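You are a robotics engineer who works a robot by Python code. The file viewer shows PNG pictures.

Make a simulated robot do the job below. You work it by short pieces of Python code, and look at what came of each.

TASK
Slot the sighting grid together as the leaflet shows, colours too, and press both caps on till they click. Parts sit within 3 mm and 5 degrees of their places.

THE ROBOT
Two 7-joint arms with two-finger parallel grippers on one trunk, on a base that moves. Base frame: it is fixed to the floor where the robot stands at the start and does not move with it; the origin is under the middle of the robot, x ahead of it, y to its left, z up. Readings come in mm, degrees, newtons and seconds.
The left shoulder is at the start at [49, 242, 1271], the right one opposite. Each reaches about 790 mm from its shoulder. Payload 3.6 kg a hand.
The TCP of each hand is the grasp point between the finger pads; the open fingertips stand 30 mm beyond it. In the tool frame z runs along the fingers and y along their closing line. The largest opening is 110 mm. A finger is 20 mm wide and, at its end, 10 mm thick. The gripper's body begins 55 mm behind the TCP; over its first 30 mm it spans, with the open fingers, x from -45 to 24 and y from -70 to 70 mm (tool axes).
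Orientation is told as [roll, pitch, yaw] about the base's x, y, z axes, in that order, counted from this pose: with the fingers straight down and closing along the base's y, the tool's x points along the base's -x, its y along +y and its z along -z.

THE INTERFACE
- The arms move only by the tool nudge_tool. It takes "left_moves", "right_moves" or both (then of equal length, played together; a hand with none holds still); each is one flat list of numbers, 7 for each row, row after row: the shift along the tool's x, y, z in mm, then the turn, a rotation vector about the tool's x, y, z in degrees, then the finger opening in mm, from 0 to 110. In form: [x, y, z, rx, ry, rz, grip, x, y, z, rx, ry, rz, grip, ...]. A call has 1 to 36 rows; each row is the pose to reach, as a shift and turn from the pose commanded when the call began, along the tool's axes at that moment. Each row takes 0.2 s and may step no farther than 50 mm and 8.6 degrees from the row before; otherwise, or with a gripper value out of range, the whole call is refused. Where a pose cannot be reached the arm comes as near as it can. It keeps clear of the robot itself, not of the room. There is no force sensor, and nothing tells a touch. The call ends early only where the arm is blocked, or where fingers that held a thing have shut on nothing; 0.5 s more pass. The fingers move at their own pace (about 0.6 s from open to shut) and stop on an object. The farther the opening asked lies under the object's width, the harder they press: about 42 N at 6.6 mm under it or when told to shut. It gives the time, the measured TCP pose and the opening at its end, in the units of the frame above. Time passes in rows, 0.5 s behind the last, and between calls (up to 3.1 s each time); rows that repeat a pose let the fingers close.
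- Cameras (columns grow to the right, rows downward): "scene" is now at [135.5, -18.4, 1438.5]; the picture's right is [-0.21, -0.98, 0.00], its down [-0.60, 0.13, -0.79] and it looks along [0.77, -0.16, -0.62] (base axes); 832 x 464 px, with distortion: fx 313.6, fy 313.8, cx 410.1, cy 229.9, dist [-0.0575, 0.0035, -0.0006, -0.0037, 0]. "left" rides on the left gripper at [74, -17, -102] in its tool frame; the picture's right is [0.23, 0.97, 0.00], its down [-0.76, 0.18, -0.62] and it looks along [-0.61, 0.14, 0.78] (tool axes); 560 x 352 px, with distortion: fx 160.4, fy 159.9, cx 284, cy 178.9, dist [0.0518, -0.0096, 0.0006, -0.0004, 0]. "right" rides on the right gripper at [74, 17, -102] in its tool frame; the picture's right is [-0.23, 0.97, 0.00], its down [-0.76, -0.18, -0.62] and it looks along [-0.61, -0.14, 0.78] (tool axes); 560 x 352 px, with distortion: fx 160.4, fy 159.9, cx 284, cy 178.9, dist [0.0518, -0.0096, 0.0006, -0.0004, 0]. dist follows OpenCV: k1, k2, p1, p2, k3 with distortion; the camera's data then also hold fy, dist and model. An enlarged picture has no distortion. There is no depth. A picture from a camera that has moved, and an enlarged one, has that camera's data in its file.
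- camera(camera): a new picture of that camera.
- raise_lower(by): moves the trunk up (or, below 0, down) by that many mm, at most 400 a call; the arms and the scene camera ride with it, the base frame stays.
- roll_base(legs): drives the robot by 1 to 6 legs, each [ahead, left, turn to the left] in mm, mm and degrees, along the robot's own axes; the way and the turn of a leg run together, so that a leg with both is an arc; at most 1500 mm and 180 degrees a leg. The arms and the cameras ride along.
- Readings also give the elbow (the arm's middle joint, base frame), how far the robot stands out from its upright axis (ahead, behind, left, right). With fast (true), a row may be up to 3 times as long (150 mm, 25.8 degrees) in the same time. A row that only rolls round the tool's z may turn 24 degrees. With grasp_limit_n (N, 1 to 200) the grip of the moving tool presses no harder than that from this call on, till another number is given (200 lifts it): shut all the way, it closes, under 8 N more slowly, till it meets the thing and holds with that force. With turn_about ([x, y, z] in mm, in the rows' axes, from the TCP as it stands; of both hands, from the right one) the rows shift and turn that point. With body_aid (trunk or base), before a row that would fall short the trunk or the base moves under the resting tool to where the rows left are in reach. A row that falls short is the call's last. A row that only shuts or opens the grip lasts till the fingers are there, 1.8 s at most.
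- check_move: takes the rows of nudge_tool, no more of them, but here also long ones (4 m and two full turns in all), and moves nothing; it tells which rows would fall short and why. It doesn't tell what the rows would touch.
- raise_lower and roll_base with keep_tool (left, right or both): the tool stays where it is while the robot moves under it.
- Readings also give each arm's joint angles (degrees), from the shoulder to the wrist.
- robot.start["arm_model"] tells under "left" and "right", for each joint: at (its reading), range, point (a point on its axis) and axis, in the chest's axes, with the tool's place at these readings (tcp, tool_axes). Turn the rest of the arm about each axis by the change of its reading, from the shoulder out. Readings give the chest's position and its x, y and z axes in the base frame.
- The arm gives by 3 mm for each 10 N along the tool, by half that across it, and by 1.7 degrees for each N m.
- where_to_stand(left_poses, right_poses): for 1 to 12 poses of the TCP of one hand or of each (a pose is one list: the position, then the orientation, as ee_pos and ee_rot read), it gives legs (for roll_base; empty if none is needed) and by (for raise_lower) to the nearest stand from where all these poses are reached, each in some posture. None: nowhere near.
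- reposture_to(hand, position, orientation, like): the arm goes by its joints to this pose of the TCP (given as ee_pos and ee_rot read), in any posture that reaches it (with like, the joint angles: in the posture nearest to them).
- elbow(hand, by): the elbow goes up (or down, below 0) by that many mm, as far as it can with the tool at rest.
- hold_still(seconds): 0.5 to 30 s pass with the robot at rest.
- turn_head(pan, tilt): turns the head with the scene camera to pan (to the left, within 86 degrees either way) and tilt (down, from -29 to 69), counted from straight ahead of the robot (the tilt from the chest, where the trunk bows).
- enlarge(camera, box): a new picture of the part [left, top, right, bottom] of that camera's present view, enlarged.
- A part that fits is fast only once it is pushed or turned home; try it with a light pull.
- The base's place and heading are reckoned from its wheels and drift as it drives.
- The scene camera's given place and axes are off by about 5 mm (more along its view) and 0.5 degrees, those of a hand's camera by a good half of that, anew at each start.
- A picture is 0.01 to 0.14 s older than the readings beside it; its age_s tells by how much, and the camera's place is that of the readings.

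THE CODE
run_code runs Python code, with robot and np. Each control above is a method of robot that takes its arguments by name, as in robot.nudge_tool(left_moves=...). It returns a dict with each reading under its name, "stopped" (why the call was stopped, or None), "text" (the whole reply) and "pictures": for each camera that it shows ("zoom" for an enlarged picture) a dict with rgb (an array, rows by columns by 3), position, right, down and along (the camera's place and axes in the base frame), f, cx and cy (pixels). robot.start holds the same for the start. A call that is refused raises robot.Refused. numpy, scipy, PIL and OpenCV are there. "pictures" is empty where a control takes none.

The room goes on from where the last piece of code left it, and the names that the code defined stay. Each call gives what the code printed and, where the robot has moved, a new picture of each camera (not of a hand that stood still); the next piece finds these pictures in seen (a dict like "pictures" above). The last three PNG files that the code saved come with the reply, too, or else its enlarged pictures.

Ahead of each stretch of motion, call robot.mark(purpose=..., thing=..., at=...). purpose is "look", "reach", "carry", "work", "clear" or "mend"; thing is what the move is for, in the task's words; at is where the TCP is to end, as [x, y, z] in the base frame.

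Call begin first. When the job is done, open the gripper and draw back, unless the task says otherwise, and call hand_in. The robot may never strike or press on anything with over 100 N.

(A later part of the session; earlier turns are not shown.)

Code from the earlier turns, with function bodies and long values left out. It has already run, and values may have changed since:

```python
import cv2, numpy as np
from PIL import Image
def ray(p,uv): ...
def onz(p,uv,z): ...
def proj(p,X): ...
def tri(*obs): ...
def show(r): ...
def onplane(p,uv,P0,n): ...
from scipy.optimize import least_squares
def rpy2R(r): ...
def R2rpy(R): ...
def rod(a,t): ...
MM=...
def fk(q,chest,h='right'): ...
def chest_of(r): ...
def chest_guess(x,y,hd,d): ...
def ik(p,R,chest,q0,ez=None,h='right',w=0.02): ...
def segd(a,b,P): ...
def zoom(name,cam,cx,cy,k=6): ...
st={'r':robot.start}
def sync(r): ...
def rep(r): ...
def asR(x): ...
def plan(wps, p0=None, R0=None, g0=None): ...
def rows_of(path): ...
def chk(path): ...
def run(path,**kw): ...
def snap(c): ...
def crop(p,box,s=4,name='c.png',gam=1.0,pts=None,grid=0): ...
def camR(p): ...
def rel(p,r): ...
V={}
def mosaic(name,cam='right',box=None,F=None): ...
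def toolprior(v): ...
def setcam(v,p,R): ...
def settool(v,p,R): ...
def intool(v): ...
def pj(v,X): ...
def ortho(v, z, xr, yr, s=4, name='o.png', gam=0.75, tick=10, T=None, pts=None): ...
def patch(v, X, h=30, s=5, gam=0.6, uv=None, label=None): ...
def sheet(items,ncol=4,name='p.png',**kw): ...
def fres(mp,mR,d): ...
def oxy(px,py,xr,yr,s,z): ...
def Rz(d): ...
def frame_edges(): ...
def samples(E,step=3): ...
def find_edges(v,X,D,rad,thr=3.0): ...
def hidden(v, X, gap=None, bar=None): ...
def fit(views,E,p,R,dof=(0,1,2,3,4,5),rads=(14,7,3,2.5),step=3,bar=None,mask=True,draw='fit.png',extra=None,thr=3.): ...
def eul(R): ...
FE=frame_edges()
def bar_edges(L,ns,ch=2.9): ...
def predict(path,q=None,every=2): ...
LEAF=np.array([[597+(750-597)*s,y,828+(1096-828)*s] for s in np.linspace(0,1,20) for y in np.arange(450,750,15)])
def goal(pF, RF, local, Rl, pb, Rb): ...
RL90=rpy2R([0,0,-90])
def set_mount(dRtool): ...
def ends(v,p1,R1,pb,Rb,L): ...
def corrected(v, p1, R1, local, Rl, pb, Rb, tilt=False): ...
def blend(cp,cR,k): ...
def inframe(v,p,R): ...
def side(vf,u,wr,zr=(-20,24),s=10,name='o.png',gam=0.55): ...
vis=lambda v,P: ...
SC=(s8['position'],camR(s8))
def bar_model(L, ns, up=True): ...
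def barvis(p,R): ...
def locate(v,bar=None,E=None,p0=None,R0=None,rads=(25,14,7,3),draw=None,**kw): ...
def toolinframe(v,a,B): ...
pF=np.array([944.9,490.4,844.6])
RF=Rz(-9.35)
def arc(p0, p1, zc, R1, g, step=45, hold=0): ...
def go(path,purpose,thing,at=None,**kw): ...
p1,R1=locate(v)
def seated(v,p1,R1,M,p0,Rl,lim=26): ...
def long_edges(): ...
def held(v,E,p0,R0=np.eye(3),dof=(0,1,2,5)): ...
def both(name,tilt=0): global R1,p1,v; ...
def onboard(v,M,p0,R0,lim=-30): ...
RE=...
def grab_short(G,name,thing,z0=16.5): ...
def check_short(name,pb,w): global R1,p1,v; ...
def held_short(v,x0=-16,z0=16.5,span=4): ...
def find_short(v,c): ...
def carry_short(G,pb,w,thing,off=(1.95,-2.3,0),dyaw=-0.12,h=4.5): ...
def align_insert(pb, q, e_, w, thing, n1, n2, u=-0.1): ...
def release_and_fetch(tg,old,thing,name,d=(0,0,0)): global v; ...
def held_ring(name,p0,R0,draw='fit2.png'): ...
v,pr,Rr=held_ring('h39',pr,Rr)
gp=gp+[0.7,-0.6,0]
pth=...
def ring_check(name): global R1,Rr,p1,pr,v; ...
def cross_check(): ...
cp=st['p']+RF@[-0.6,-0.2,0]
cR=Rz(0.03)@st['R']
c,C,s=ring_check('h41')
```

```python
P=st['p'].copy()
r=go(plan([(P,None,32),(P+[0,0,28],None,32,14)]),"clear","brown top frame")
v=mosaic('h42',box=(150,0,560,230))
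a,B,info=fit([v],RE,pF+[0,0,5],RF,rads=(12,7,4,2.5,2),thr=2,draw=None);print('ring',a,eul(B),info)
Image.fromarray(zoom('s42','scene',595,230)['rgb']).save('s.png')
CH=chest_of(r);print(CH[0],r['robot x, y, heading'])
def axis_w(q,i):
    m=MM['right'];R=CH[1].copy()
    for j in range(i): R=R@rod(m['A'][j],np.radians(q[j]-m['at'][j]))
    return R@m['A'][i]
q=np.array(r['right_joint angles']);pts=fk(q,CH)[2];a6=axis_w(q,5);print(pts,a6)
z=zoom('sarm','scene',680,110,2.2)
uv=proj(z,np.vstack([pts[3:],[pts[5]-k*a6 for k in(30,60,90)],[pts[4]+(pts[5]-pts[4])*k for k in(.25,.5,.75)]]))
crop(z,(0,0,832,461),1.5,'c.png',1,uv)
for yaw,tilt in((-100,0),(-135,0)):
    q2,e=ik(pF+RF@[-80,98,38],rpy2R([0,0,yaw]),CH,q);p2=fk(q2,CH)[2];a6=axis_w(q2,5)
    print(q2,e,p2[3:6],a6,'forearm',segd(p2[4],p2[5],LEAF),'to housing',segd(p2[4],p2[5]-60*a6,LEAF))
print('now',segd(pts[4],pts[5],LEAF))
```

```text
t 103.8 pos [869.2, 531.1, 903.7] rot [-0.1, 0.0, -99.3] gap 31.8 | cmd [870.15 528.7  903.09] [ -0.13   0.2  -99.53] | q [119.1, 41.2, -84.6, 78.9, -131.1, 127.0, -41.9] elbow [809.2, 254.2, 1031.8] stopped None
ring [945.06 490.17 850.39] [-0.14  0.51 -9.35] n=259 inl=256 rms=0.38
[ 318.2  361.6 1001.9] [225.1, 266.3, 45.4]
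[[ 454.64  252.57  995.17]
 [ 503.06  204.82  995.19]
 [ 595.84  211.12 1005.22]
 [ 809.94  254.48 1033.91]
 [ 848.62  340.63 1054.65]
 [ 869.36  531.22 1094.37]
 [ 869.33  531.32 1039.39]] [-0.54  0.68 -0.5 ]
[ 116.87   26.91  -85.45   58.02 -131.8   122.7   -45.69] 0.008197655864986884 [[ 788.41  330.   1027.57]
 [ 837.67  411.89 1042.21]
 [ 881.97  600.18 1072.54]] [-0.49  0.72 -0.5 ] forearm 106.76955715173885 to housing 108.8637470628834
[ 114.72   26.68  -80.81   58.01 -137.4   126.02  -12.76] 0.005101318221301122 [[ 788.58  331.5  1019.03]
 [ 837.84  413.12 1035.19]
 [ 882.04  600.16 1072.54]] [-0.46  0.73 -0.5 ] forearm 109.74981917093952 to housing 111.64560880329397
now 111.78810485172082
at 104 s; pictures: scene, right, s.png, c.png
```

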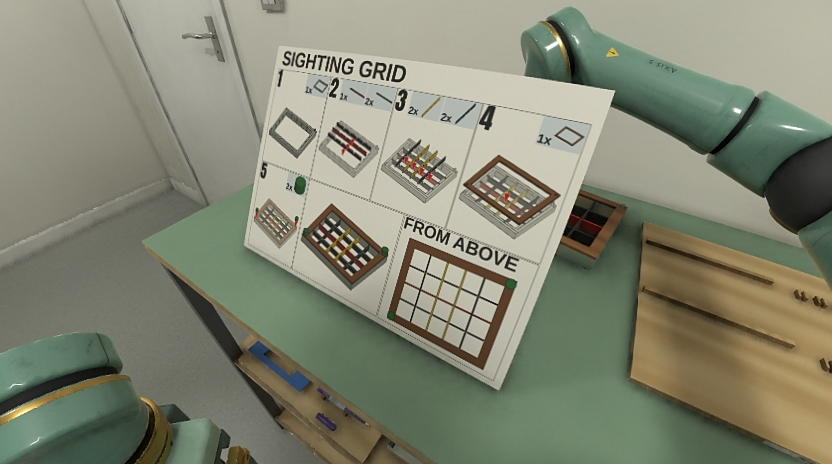

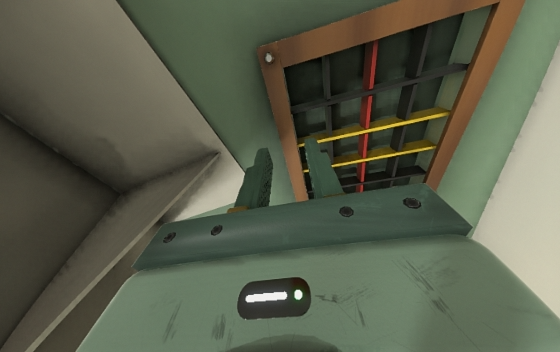

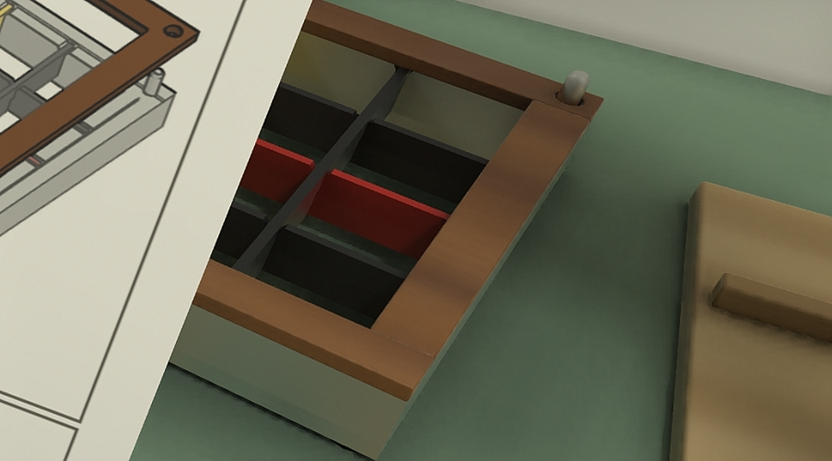

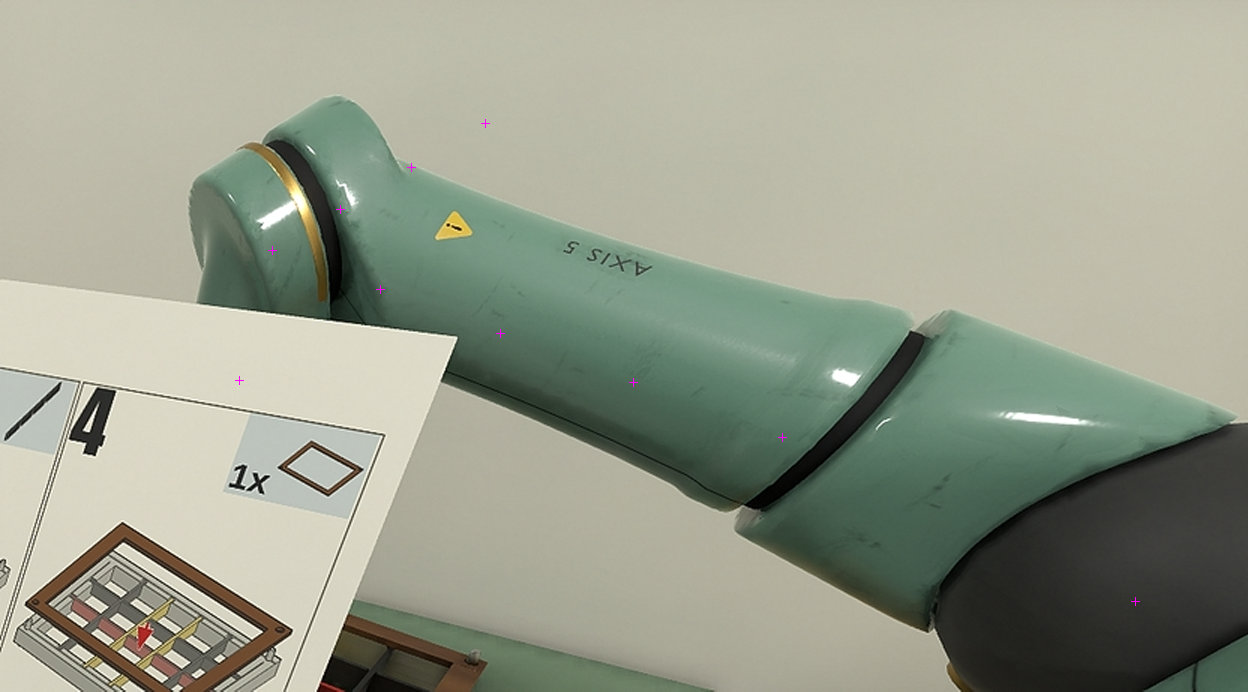

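```python
a=ortho(V['h2'],843,(705,745),(90,130),12,None,tick=5);b=ortho(V['h39'],843,(765,805),(15,55),12,None,tick=5)
Image.fromarray(np.hstack([a,b])).save('o.png')
def capfit(v,c0,r0=9,h0=13,fixz=True,draw=None,intoolframe=False):
    # silhouette fit of an upright cylinder (top centre c0) to the green blob
    th=np.linspace(0,2*np.pi,90,endpoint=False);U=np.stack([np.cos(th),np.sin(th),0*th],1)
    uv=pj(v,np.array(c0)-[0,0,h0/2]).astype(int);im=v['rgb'].astype(float)
    m=((im[...,1]>1.33*im[...,0])&(im[...,1]>1.42*im[...,2])).astype(np.uint8)
    n,lab=cv2.connectedComponents(cv2.morphologyEx(m,cv2.MORPH_CLOSE,np.ones((5,5),np.uint8)));ys,xs=np.nonzero(lab==lab[uv[1],uv[0]])
    H=cv2.convexHull(np.stack([xs,ys],1))[:,0].astype(float);sup=(H@U[:,:2].T).max(0)+0.4
    def f(x):
        c=np.array([x[0],x[1],c0[2]]);X=np.vstack([c+x[2]*U,c+x[2]*U-[0,0,x[3]]]);return (pj(v,X)@U[:,:2].T).max(0)-sup
    s=least_squares(f,[c0[0],c0[1],r0,h0],loss='soft_l1');return s.x,np.abs(s.fun).mean()
print(capfit(V['h2'],[725,108,843]),capfit(V['h39'],[785,35,843]))
for tg in([785,35,886],[725,108,886],[725,108,862]):
    pth=plan([([tg[0]+60,tg[1]+60,912],[0,0,-100],32,45),(tg,None,None)]);predict(pth,every=30);chk(pth)
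```

```text
(array([724.79, 107.77,   8.32,  13.44]), np.float64(1.1072832212423773)) (array([780.77,  29.7 ,   8.81,  13.48]), np.float64(1.4045033853900222))
0 [ 119.   50.  -84.   89. -130.  128.  -41.] 0.0 elbow [ 814.  208. 1030.] leaf 110
12 [ 118.  132.  -76.  123. -138.  141.  -97.] 0.0 elbow [ 551. -104.  978.] leaf 295
13 rows: every row is in reach
0 [ 119.   49.  -84.   90. -130.  128.  -40.] 0.0 elbow [ 814.  210. 1029.] leaf 104
11 [ 121.  131.  -74.  141. -130.  142.  -78.] 0.0 elbow [ 557. -103.  972.] leaf 295
12 rows: every row is in reach
0 [ 119.   49.  -84.   90. -130.  128.  -40.] 0.0 elbow [ 814.  210. 1029.] leaf 104
11 [ 123.  133.  -80.  143. -132.  137.  -75.] 0.0 elbow [ 549. -103.  962.] leaf 295
12 rows: every row is in reach
at 104 s; pictures: scene, o.png
```

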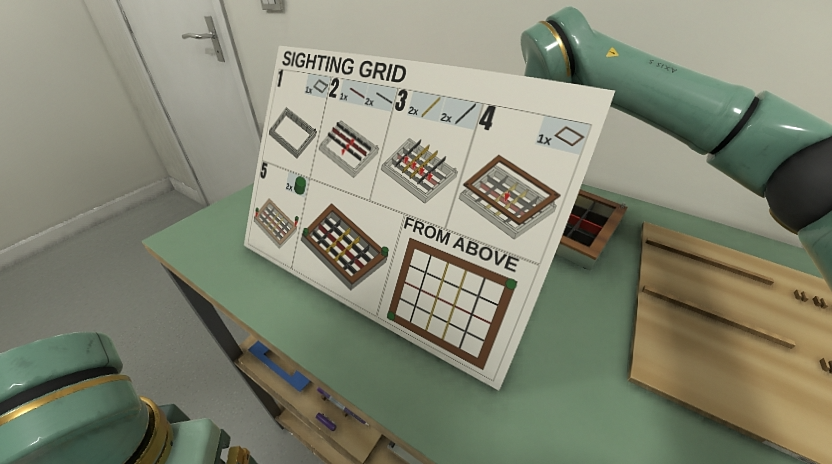

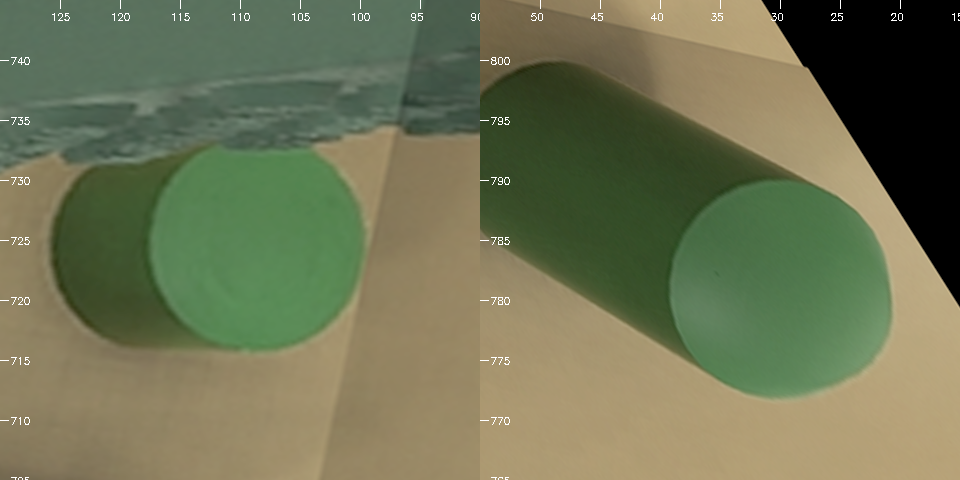

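```python
tg=np.array([782.5,31,884])
pth=plan([([868,490,912],[0,0,-99.5],34,45),([tg[0]+5,tg[1]+28,912],None,34,48),(tg+[0,4,10],None,None,32),(tg+[0,0,2],None,None),(tg,None,None)])
predict(pth,every=3)
r=go(pth,"reach","first green cap",at=tg-[0,0,21])
v=mosaic('h43',box=(200,80,380,215));print('tool',v['prior'][0],R2rpy(v['prior'][1]))
print(capfit(v,[782,31,843]))
ortho(v,843,(760,804),(10,54),14,'o.png',tick=4);
```

```text
0 [ 120.   49.  -85.   87. -131.  129.  -42.] 0.0 elbow [ 814.  214. 1035.] leaf 108
3 [ 123.   72.  -84.  111. -129.  133.  -44.] 0.0 elbow [ 792.   87. 1023.] leaf 130
6 [ 125.   96.  -81.  124. -133.  142.  -61.] 0.0 elbow [721. -20. 998.] leaf 229
9 [ 117.  121.  -71.  125. -135.  145.  -86.] 0.0 elbow [609. -90. 992.] leaf 295
12 [ 117.  133.  -75.  123. -136.  138.  -97.] 0.0 elbow [ 545. -105.  983.] leaf 295
13 [ 117.  133.  -76.  123. -136.  138.  -97.] 0.0 elbow [ 544. -105.  982.] leaf 295
t 106.8 pos [782.7, 32.5, 884.5] rot [-0.1, 0.1, -99.3] gap 34.6 | cmd [782.5  31.  884. ] [  0.    0.  -99.5] | q [112.3, 133.5, -74.7, 123.1, -129.5, 131.3, -92.6] elbow [537.8, -109.1, 998.3] stopped None
tool [783.15  31.91 884.15] [ -0.07   0.09 -99.35]
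(array([783.45,  33.93,   8.85,   5.79]), np.float64(2.1438565747024314))
at 107 s; pictures: scene, right, o.png
```

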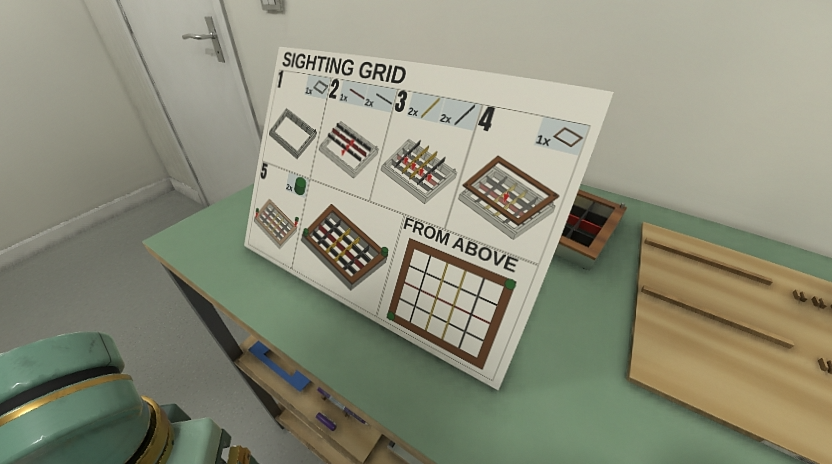

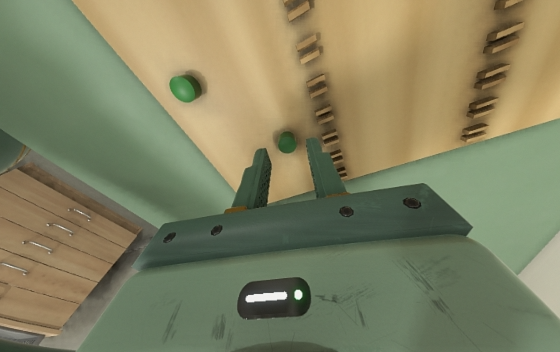

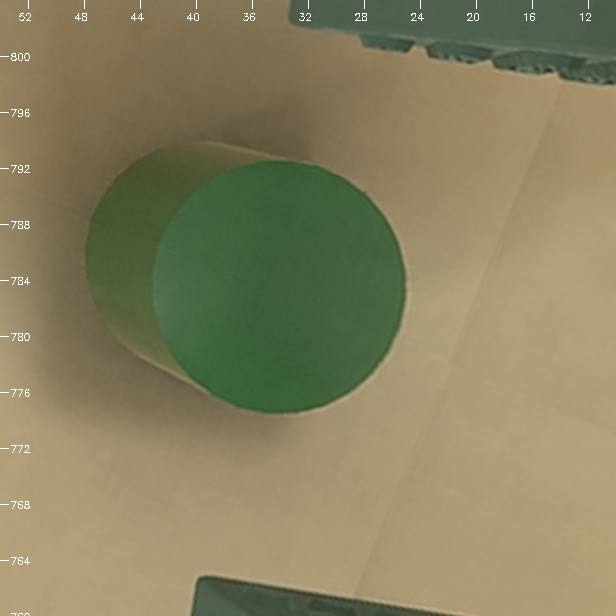

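```python
def circle(r,z,a0,a1,n):
    t=np.radians(np.linspace(a0,a1,n+1));P=np.stack([r*np.cos(t),r*np.sin(t),z+0*t],1);return list(zip(P[:-1],P[1:]))
CE=circle(9.01,0,-180,180,48)
def cap_in_tool(v,p0,span=2):
    w=intool(v);best=None;ex=(lambda v_,P:abs(P[:,1])<7.5) if v['read']['gap']<25 else None
    for dx in np.arange(-span,span+.1,0.5):
      for dy in (np.arange(-span,span+.1,1) if ex is None else [0]):
        try: p,R,info=fit([w],CE,np.array(p0)+[dx,dy,0],np.eye(3),dof=(0,1),rads=(5,3),mask=False,extra=ex,thr=1.0,draw=None)
        except Exception: continue
        sc=np.exp(-fit.last[1]**2).sum()
        if best is None or sc>best[0]: best=(sc,p)
    p,R,info=fit([w],CE,best[1],np.eye(3),dof=(0,1,2),rads=(3,2),mask=False,extra=ex,thr=1.0,draw=None)
    print('cap top in tool: fixed z',best[1],'free z',p,info)
    ortho(w,best[1][2],(-16,20),(-18,18),16,'o.png',tick=2,gam=0.6,pts=[best[1][:2]+9*np.array([np.cos(t),np.sin(t)]) for t in np.arange(8)*np.pi/4]);return best[1],p
tp,tR=v['tool'];c0,c1=cap_in_tool(v,tR.T@(np.array([783.6,34.4,843.7])-tp))
G=np.array([783.0,33.6,863.5])
r=go(plan([(G+[0,0,12],None,None,12),(G+[0,0,2],None,None,5),(G,None,None),(G,None,0)]),"reach","first green cap")
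v=mosaic('h44',box=(140,50,380,215));print('tool',v['prior'][0],R2rpy(v['prior'][1]))
c0,c1=cap_in_tool(v,[0,0.22,20])
```

```text
cap top in tool: fixed z [ 2.49  0.13 40.46] free z [ 2.57  0.15 40.28] n=144 inl=144 rms=0.15
t 108.5 pos [782.3, 34.8, 861.7] rot [-0.1, 0.0, -99.3] gap 17.0 | cmd [783.   33.6 863.5] [  0.    0.  -99.5] | q [114.2, 134.1, -79.3, 124.4, -130.0, 127.8, -90.2] elbow [540.2, -106.9, 991.1] stopped None
tool [782.54  34.   862.35] [ -0.09   0.02 -99.32]
cap top in tool: fixed z [ 0.68  0.12 20.  ] free z [ 1.01  0.18 19.43] n=92 inl=92 rms=0.13
at 109 s; pictures: scene, right, o.png
```

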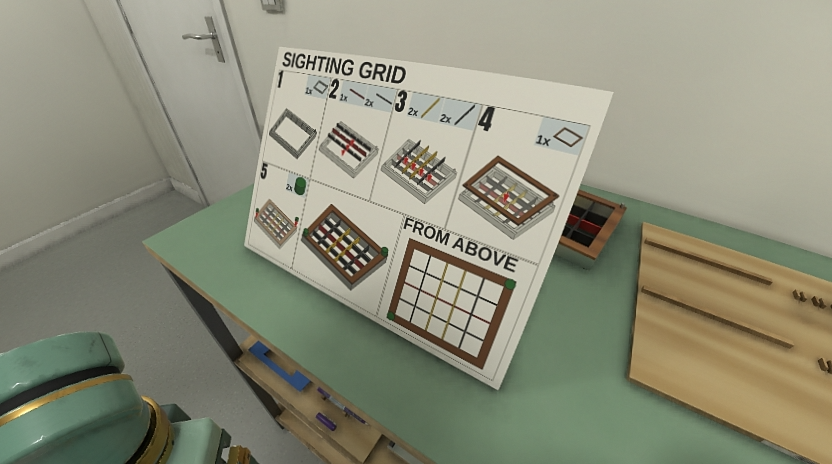

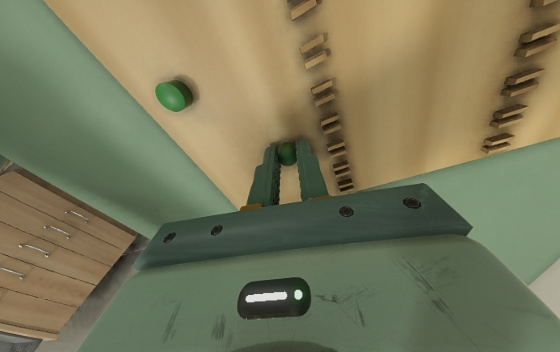

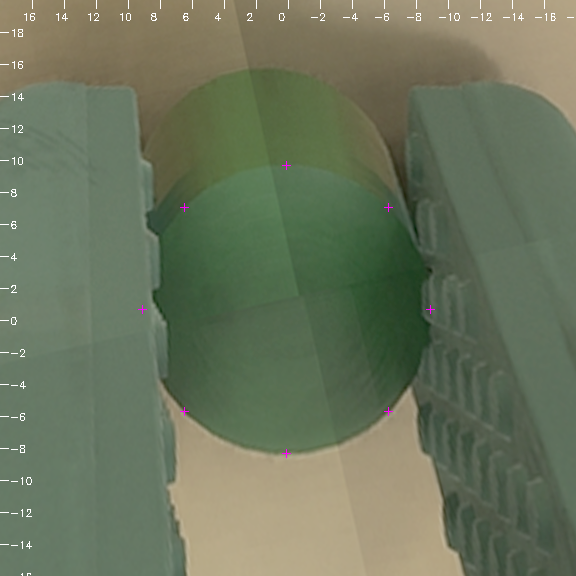

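```python
pc=np.array([1.0,0.18,19.5])
gp,gR=goal(pF,RF,[-80,98,14+24+13],RL90,pc,np.eye(3));gp=gp+[0.2,-0.7,0];gR=rpy2R([0,0.1,-99.5]);print(gp)
pth=plan([(G+[0,0,30],None,0,15),([G[0]+5,G[1]+16,918],None,0,45),([890,410,920],gR,0,47),([gp[0]+1,gp[1]-20,920],None,0,44),(gp+[0,-4,2],None,0,45),(gp+[0,-1,0.5],None,0),(gp,None,0)])
predict(pth,every=2)
r=go(pth,"carry","first green cap",at=gp-[0,0,33])
v=mosaic('h45',box=(200,50,480,220));print('tool',v['prior'][0],R2rpy(v['prior'][1]))
c0,c1=cap_in_tool(v,pc,0.5)
a,B,info=fit([v],RE,pF+[0,0,5],RF,dof=(0,1,2,5),rads=(14,7,4,2.5,2),thr=2,step=2);print('ring',a,eul(B),info)
ortho(inframe(v,a,B),9,(-96,-64),(82,114),16,'o.png',tick=2,pts=[(-80,98)]);
```

```text
[881.74 598.44 915.1 ]
0 [ 112.  134.  -76.  123. -129.  130.  -92.] 0.0 elbow [ 540. -106.  998.] leaf 295
2 [ 108.  130.  -66.  122. -128.  136.  -92.] 0.0 elbow [ 559. -103. 1018.] leaf 295
4 [ 109.  113.  -65.  123. -130.  139.  -76.] 0.0 elbow [ 645.  -74. 1011.] leaf 295
6 [ 109.   95.  -65.  119. -133.  141.  -64.] 0.0 elbow [ 725.  -16. 1007.] leaf 238
8 [ 110.   77.  -67.  109. -139.  143.  -59.] 0.0 elbow [ 782.   63. 1005.] leaf 174
10 [ 112.   60.  -70.   94. -144.  143.  -57.] 0.0 elbow [ 811.  150. 1008.] leaf 146
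12 [ 113.   46.  -72.   81. -147.  141.  -55.] 0.0 elbow [ 815.  231. 1013.] leaf 121
14 [ 115.   29.  -73.   62. -149.  138.  -56.] 0.0 elbow [ 794.  317. 1023.] leaf 92
16 [ 115.   25.  -73.   56. -149.  137.  -56.] 0.0 elbow [ 786.  337. 1024.] leaf 84
17 [ 115.   25.  -73.   56. -149.  137.  -56.] 0.0 elbow [ 785.  338. 1024.] leaf 84
t 112.5 pos [880.5, 599.1, 916.2] rot [-0.1, 0.0, -99.3] gap 17.0 | cmd [881.74 598.44 915.1 ] [  0.    0.1 -99.5] | q [119.2, 25.9, -82.5, 56.1, -136.9, 129.8, -51.3] elbow [785.6, 332.3, 1039.0] stopped None
tool [879.92 599.09 916.42] [ -0.09  -0.   -99.35]
cap top in tool: fixed z [ 0.96  0.16 19.5 ] free z [ 1.03  0.17 19.38] n=92 inl=92 rms=0.16
ring [944.47 490.61 849.87] [ 0.    0.   -9.29] n=265 inl=263 rms=0.42
at 112 s; pictures: scene, right, fit.png, o.png
```

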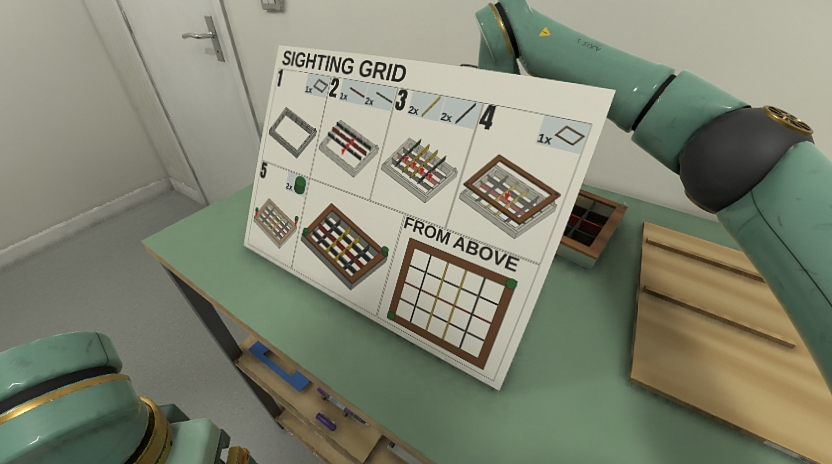

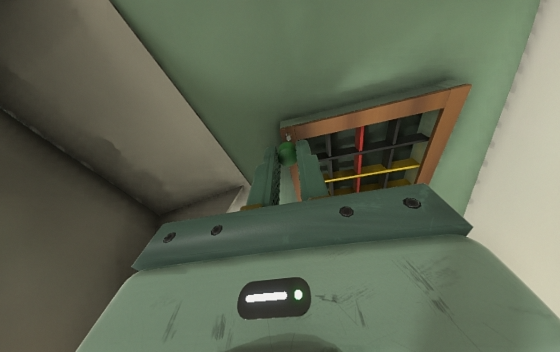

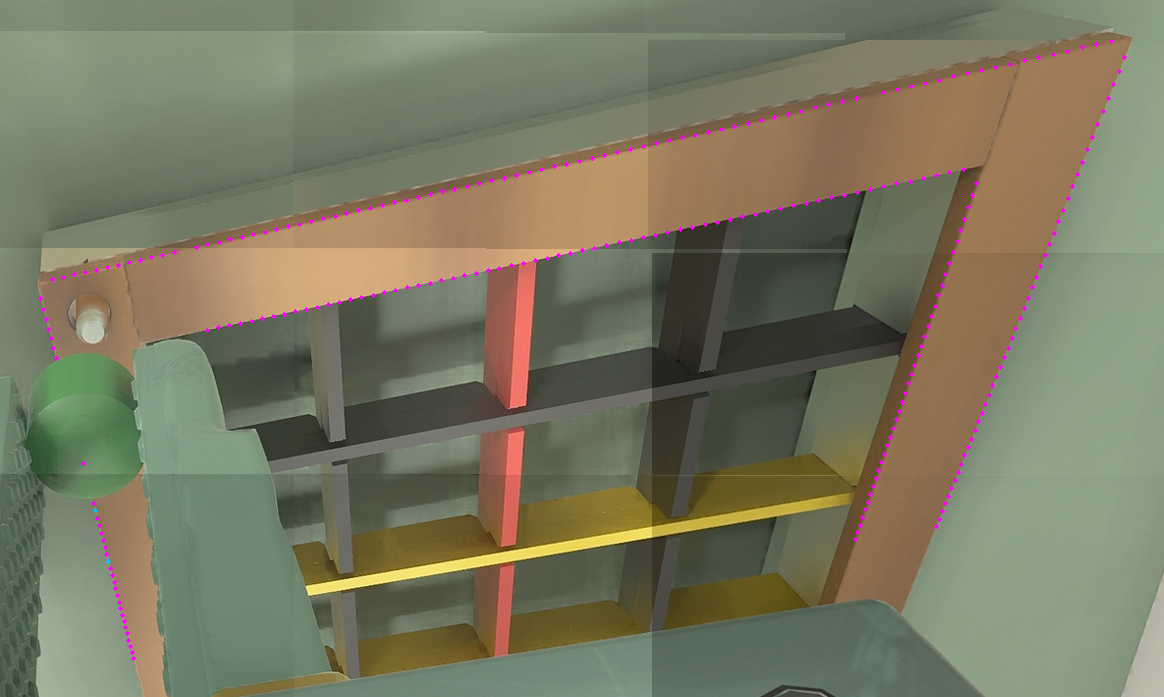

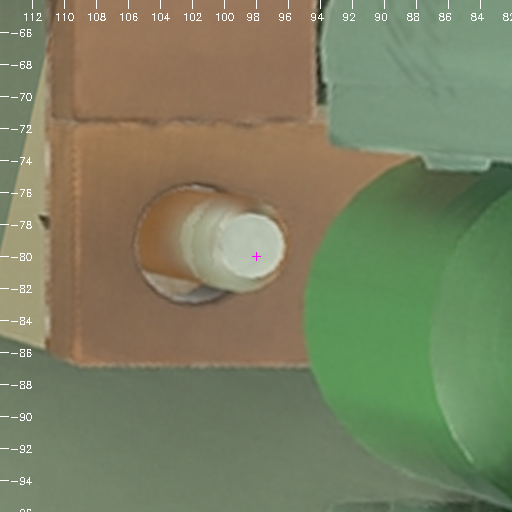

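```python
PE=circle(2.0,0,-180,180,16)
def ringpose(v,draw=None):
    ex=lambda v_,P:np.linalg.norm(pj(v_,P@RF.T+pF+[0,0,5])-pj(intool(v_),pc+[0,0,6]),axis=1)>95
    a,B,info=fit([v],RE,pF+[0,0,5],RF,dof=(0,1,2,5),rads=(14,7,4,2.5,2),thr=2,step=2,draw=draw,extra=ex);print('ring',a,eul(B),info);return a,B
w42=inframe(V['h42'],*ringpose(V['h42']));a,B=ringpose(v);w45=inframe(v,a,B)
pin2,_,info=fit([w42,w45],PE,[-79.4,98.3,9],np.eye(3),dof=(0,1,2),rads=(4,3,2),mask=False,thr=1,draw=None);print(pin2,info)
def cap_at(v,a,B):
    tp,tR=v['tool'];c=B.T@(tp+tR@(pc+[0,0,13])-a);print('cap bottom in ring axes',c,'tool',B.T@(tp-a),R2rpy(tR));return c
c=cap_at(v,a,B)
cp=st['p']+RF@((pin2+[0,0,3]-c)*[0.85,0.85,1])
r=go(plan([(cp+[0,0,4],None,0,10),(cp+[0,0,1],None,0),(cp,None,0)]),"carry","first green cap",at=cp-[0,0,12])
v=mosaic('h46',box=(200,50,480,220));a,B=ringpose(v,'fit.png');c=cap_at(v,a,B)
```

```text
ring [944.97 490.14 849.67] [ 0.    0.   -9.31] n=359 inl=324 rms=0.56
ring [944.48 490.61 849.86] [ 0.   0.  -9.3] n=259 inl=259 rms=0.43
[-79.35  98.2    8.82] n=89 inl=85 rms=0.25
cap bottom in ring axes [-81.11  97.62  34.06] tool [-81.24  96.63  66.56] [ -0.09  -0.   -99.35]
t 113.6 pos [881.6, 598.8, 891.0] rot [-0.2, 0.0, -99.3] gap 17.0 | cmd [883.3  598.68 892.86] [  0.    0.1 -99.5] | q [116.3, 26.3, -81.6, 57.0, -136.9, 127.0, -49.5] elbow [786.1, 331.5, 1027.1] stopped None
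ring [944.83 489.5  848.75] [ 0.    0.   -9.28] n=195 inl=195 rms=0.40
cap bottom in ring axes [-78.79  98.65  10.35] tool [-78.91  97.68  42.85] [ -0.11  -0.06 -99.33]
at 114 s; pictures: scene, right, fit.png
```

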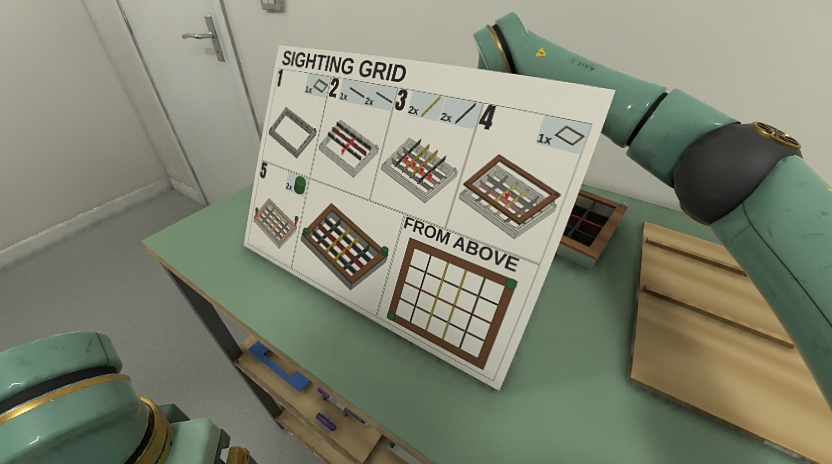

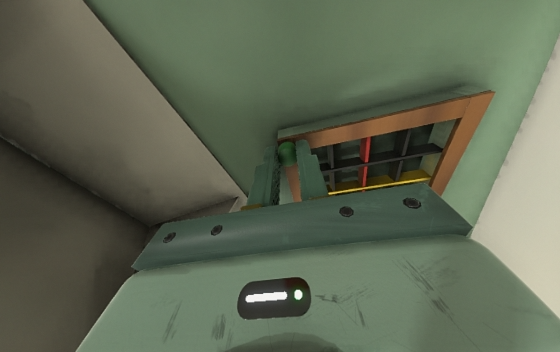

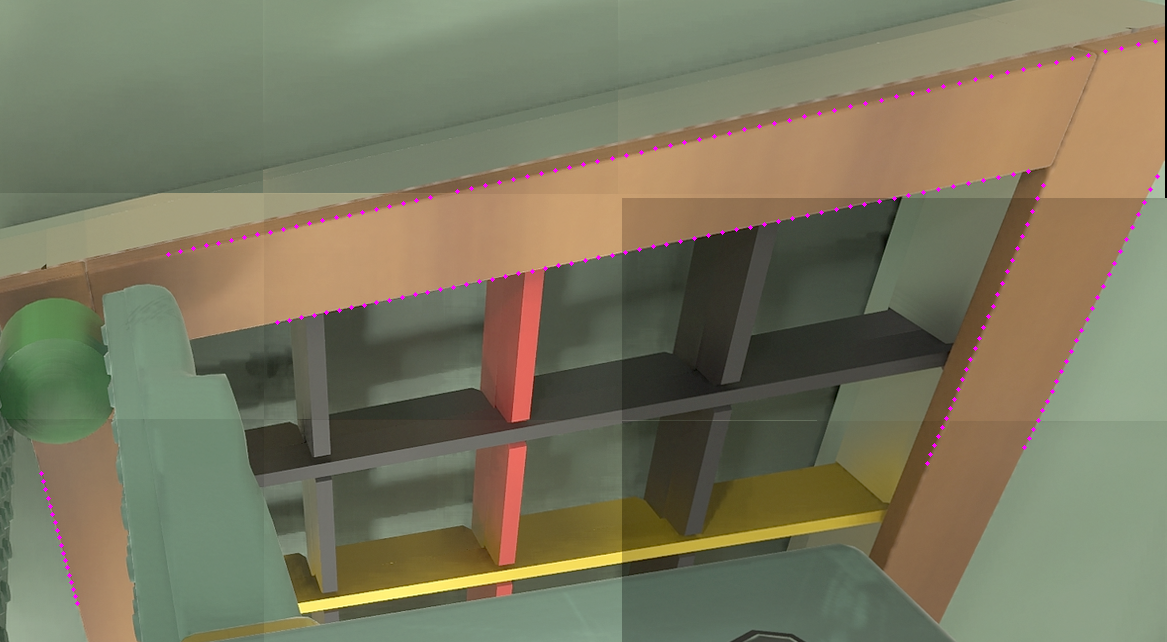

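```python
cp=st['p']+RF@[-0.35,-0.3,0]
r=go(plan([([cp[0],cp[1],881.5],None,0,2)]),"work","first green cap")
def cap_state(name,box=(200,50,480,220)):
    global v,a,B
    v=mosaic(name,box=box);a,B=ringpose(v,'fit.png');c0,c1=cap_in_tool(v,pc,1.5)
    tp,tR=v['tool'];print('cap top in ring axes',B.T@(tp+tR@c1-a),'with fixed depth',B.T@(tp+tR@c0-a),'tool',B.T@(tp-a),R2rpy(tR),'cmd z above ring',round(st['p'][2]-849.6,1))
cap_state('h47')
```

```text
t 115.0 pos [881.5, 599.1, 882.2] rot [-0.1, 0.1, -99.3] gap 17.0 | cmd [882.91 598.44 881.5 ] [  0.    0.1 -99.5] | q [115.1, 26.8, -81.2, 57.9, -136.8, 125.8, -48.4] elbow [790.4, 330.4, 1020.9] stopped None
ring [945.04 490.01 848.59] [ 0.   0.  -9.3] n=176 inl=166 rms=0.46
cap top in tool: fixed z [ 0.95  0.14 19.5 ] free z [ 1.14  0.18 19.17] n=92 inl=92 rms=0.18
cap top in ring axes [-79.14  98.11  15.11] with fixed depth [-79.18  97.92  14.78] tool [-79.3   96.92  34.28] [ -0.07   0.14 -99.38] cmd z above ring 31.9
at 115 s; pictures: scene, right, fit.png, o.png
```

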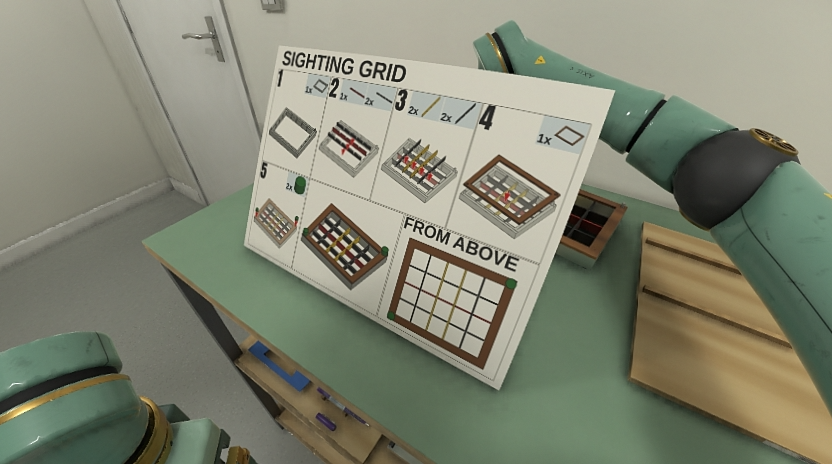

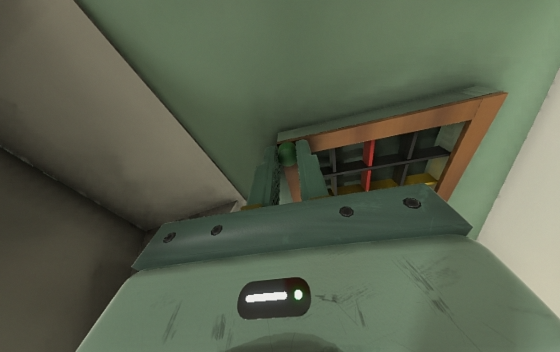

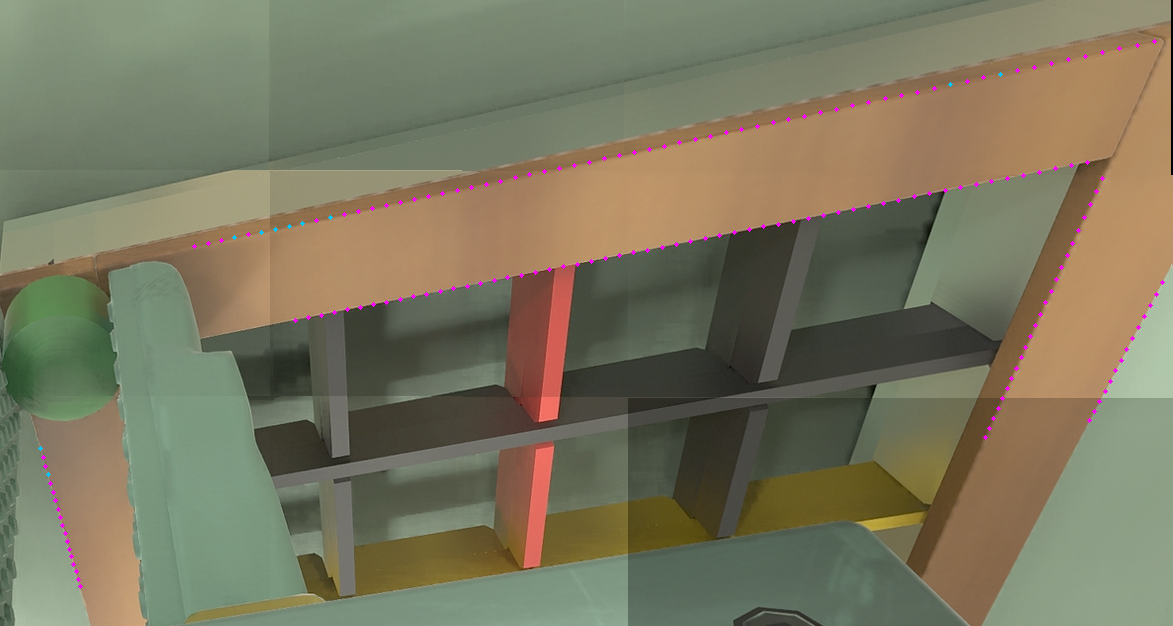

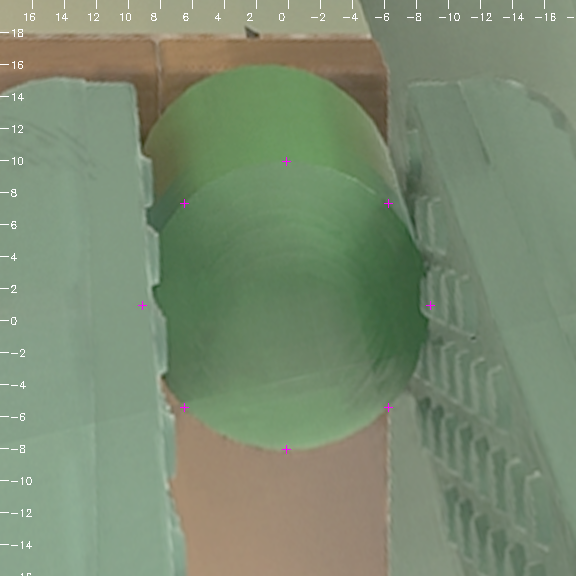

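```python
r=go(plan([([cp[0],cp[1],876.0],None,0,1.9)]),"work","first green cap")
cap_state('h48')
```

```text
t 115.8 pos [881.5, 600.2, 881.4] rot [0.2, 0.3, -99.4] gap 17.0 | cmd [882.91 598.44 876.  ] [  0.    0.1 -99.5] | q [114.9, 26.9, -81.1, 58.3, -136.9, 125.4, -47.9] elbow [789.7, 327.1, 1018.7] stopped None
ring [944.79 490.21 849.55] [ 0.    0.   -9.35] n=174 inl=160 rms=0.45
cap top in tool: fixed z [ 0.95  0.14 19.5 ] free z [ 1.09  0.17 19.26] n=90 inl=90 rms=0.16
cap top in ring axes [-79.58  98.26  13.83] with fixed depth [-79.61  98.12  13.59] tool [-79.82  97.07  33.08] [  0.21   0.29 -99.39] cmd z above ring 26.4
at 116 s; pictures: scene, fit.png, o.png
```

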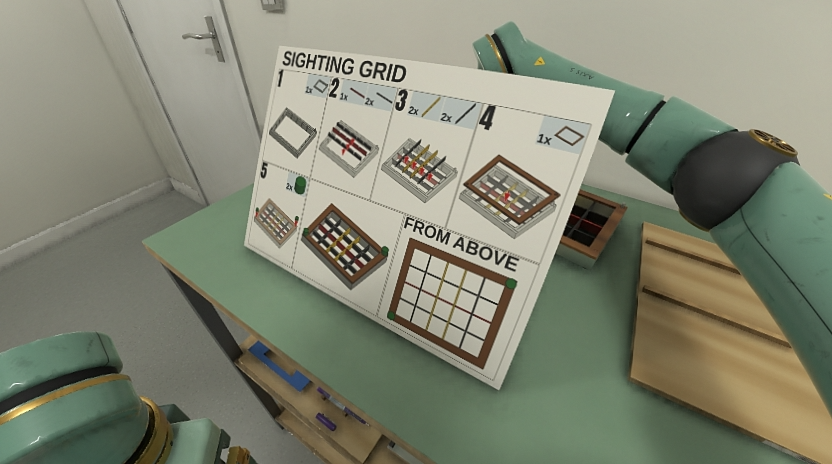

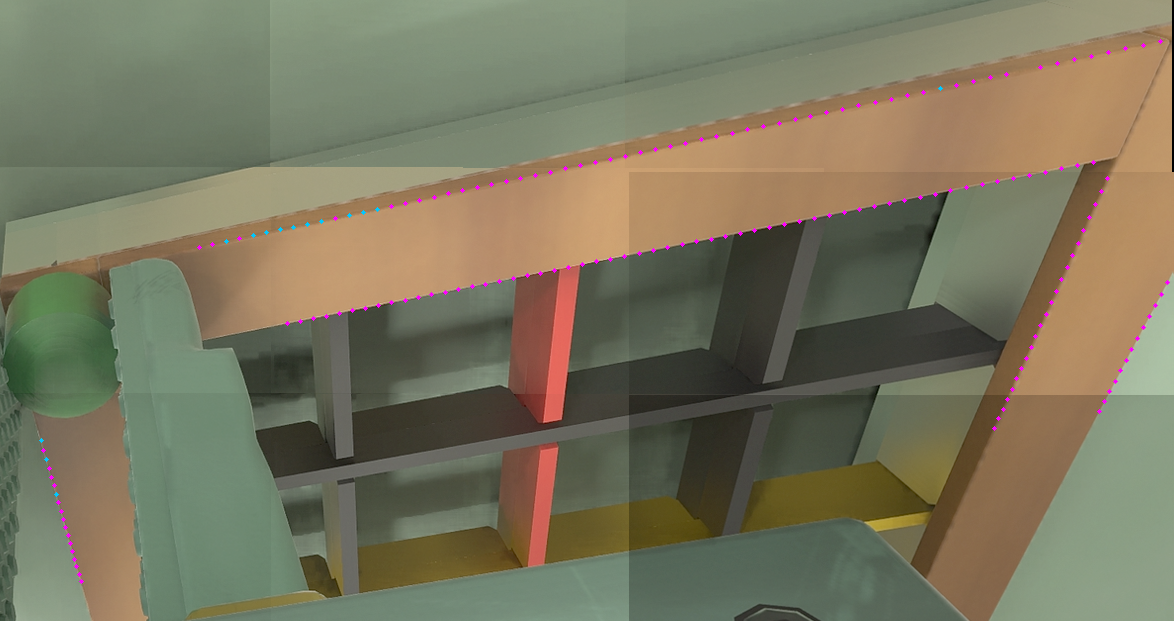

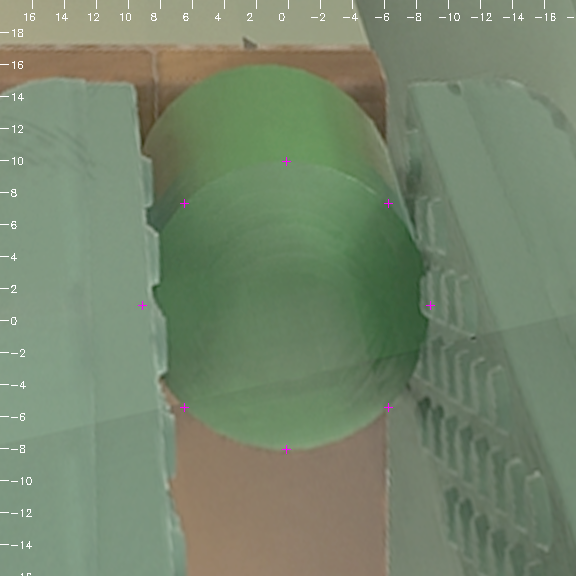

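```python
r=go(plan([([cp[0],cp[1],872.0],None,0,2)]),"work","first green cap")
cap_state('h49')
```

```text
t 116.4 pos [881.4, 600.2, 881.4] rot [0.3, 0.4, -99.4] gap 17.0 | cmd [882.91 598.44 872.  ] [  0.    0.1 -99.5] | q [114.8, 27.0, -81.0, 58.5, -137.0, 125.2, -47.7] elbow [789.7, 327.1, 1018.7] stopped None
ring [944.29 490.55 848.62] [ 0.    0.   -9.29] n=173 inl=167 rms=0.46
cap top in tool: fixed z [ 0.95  0.16 19.5 ] free z [ 1.15  0.2  19.15] n=91 inl=91 rms=0.22
cap top in ring axes [-79.46  98.48  14.17] with fixed depth [-79.5   98.28  13.82] tool [-79.76  97.18  33.31] [  0.27   0.43 -99.42] cmd z above ring 22.4
at 116 s; pictures: scene, fit.png, o.png
```

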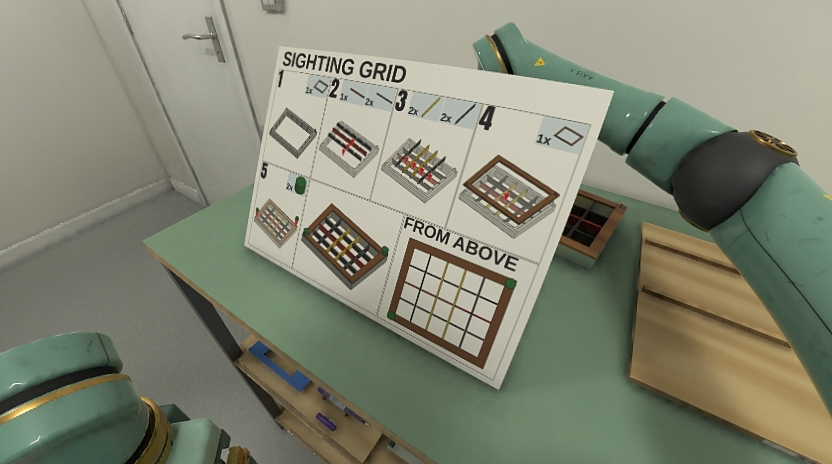

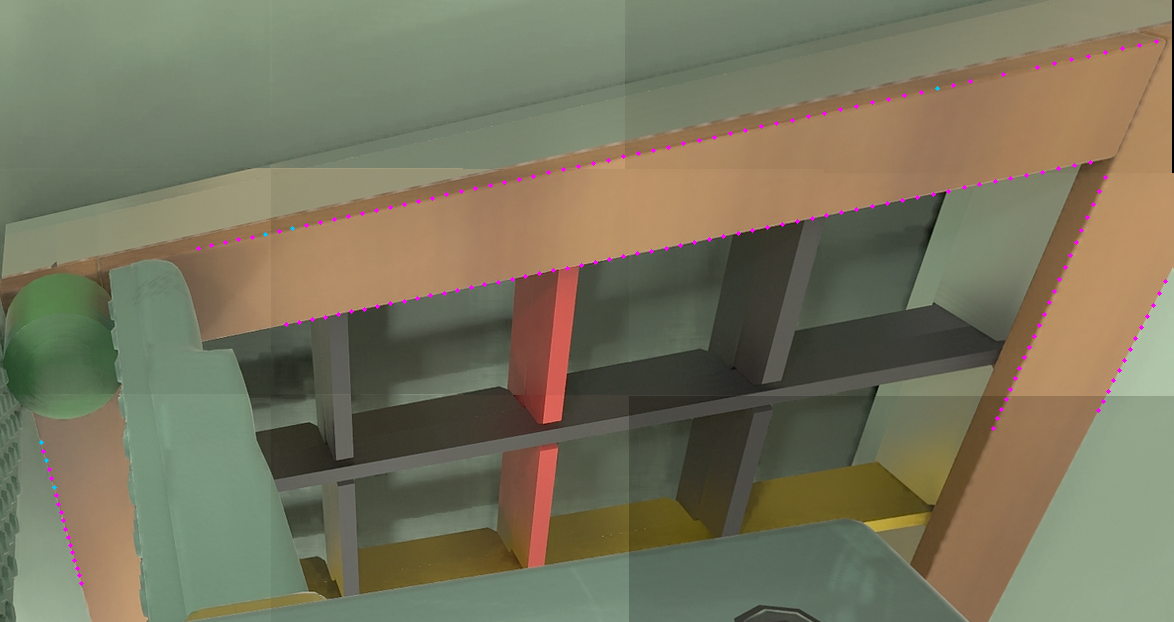

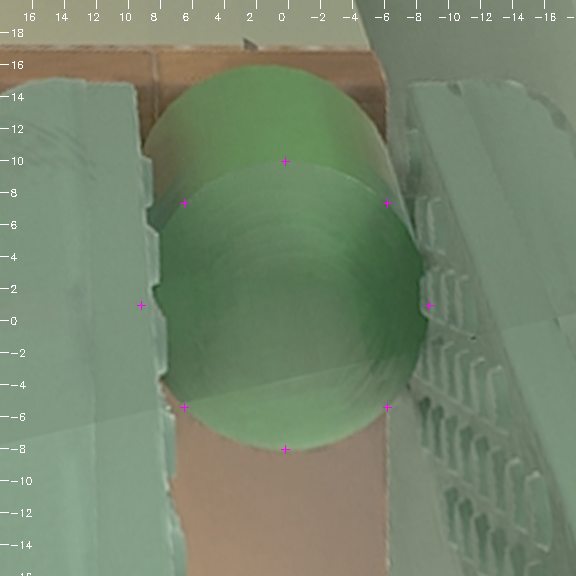

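```python
r=go(plan([([cp[0],cp[1],882.0],None,0,5)]),"work","first green cap")
r=go(plan([([cp[0],cp[1],882.5],None,0,5),([cp[0],cp[1],887.0],None,0,1.2)]),"work","first green cap",grasp_limit_n=2.5)
v=mosaic('h50',box=(200,50,480,220));a,B=ringpose(v,'fit.png')
a2,B2,info=fit([v],RE,a,B,rads=(7,4,2.5,2),thr=2,step=2,draw=None);print('ring 6 dof',a2,eul(B2),info)
tp,tR=v['tool']
for z in(19.5,23.5):
    c0,c1=cap_in_tool(v,[1,0.18,z],1.5);print('cap top in ring axes',B2.T@(tp+tR@c1-a2),'tool',B2.T@(tp-a2))
Image.fromarray(zoom('s50','scene',595,230)['rgb']).save('s.png')
```

```text
t 117.1 pos [881.7, 600.4, 881.4] rot [-0.1, 0.1, -99.4] gap 17.0 | cmd [882.91 598.44 882.  ] [  0.    0.1 -99.5] | q [115.2, 26.9, -81.4, 58.1, -136.6, 125.7, -48.2] elbow [787.8, 332.4, 1020.2] stopped None
t 118.4 pos [882.2, 597.9, 884.5] rot [-0.2, 0.0, -99.5] gap 17.4 | cmd [882.91 598.44 887.  ] [  0.    0.1 -99.5] | q [115.6, 26.8, -81.6, 57.9, -136.4, 126.0, -48.4] elbow [789.8, 330.3, 1023.9] stopped None
ring [944.03 490.84 850.35] [ 0.    0.   -9.54] n=118 inl=104 rms=0.58
ring 6 dof [944.07 491.08 850.36] [ 0.28  0.28 -9.65] n=130 inl=119 rms=0.48
cap top in tool: fixed z [ 0.92  0.15 19.5 ] free z [ 0.93  0.15 19.48] n=92 inl=92 rms=0.13
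cap top in ring axes [-79.56  95.98  13.99] tool [-79.72  95.14  33.47]
cap top in tool: fixed z [-1.11 -0.23 23.5 ] free z [ 0.93  0.15 19.48] n=92 inl=92 rms=0.13
cap top in ring axes [-79.56  95.98  13.99] tool [-79.72  95.14  33.47]
at 118 s; pictures: scene, right, fit.png, o.png, s.png
```

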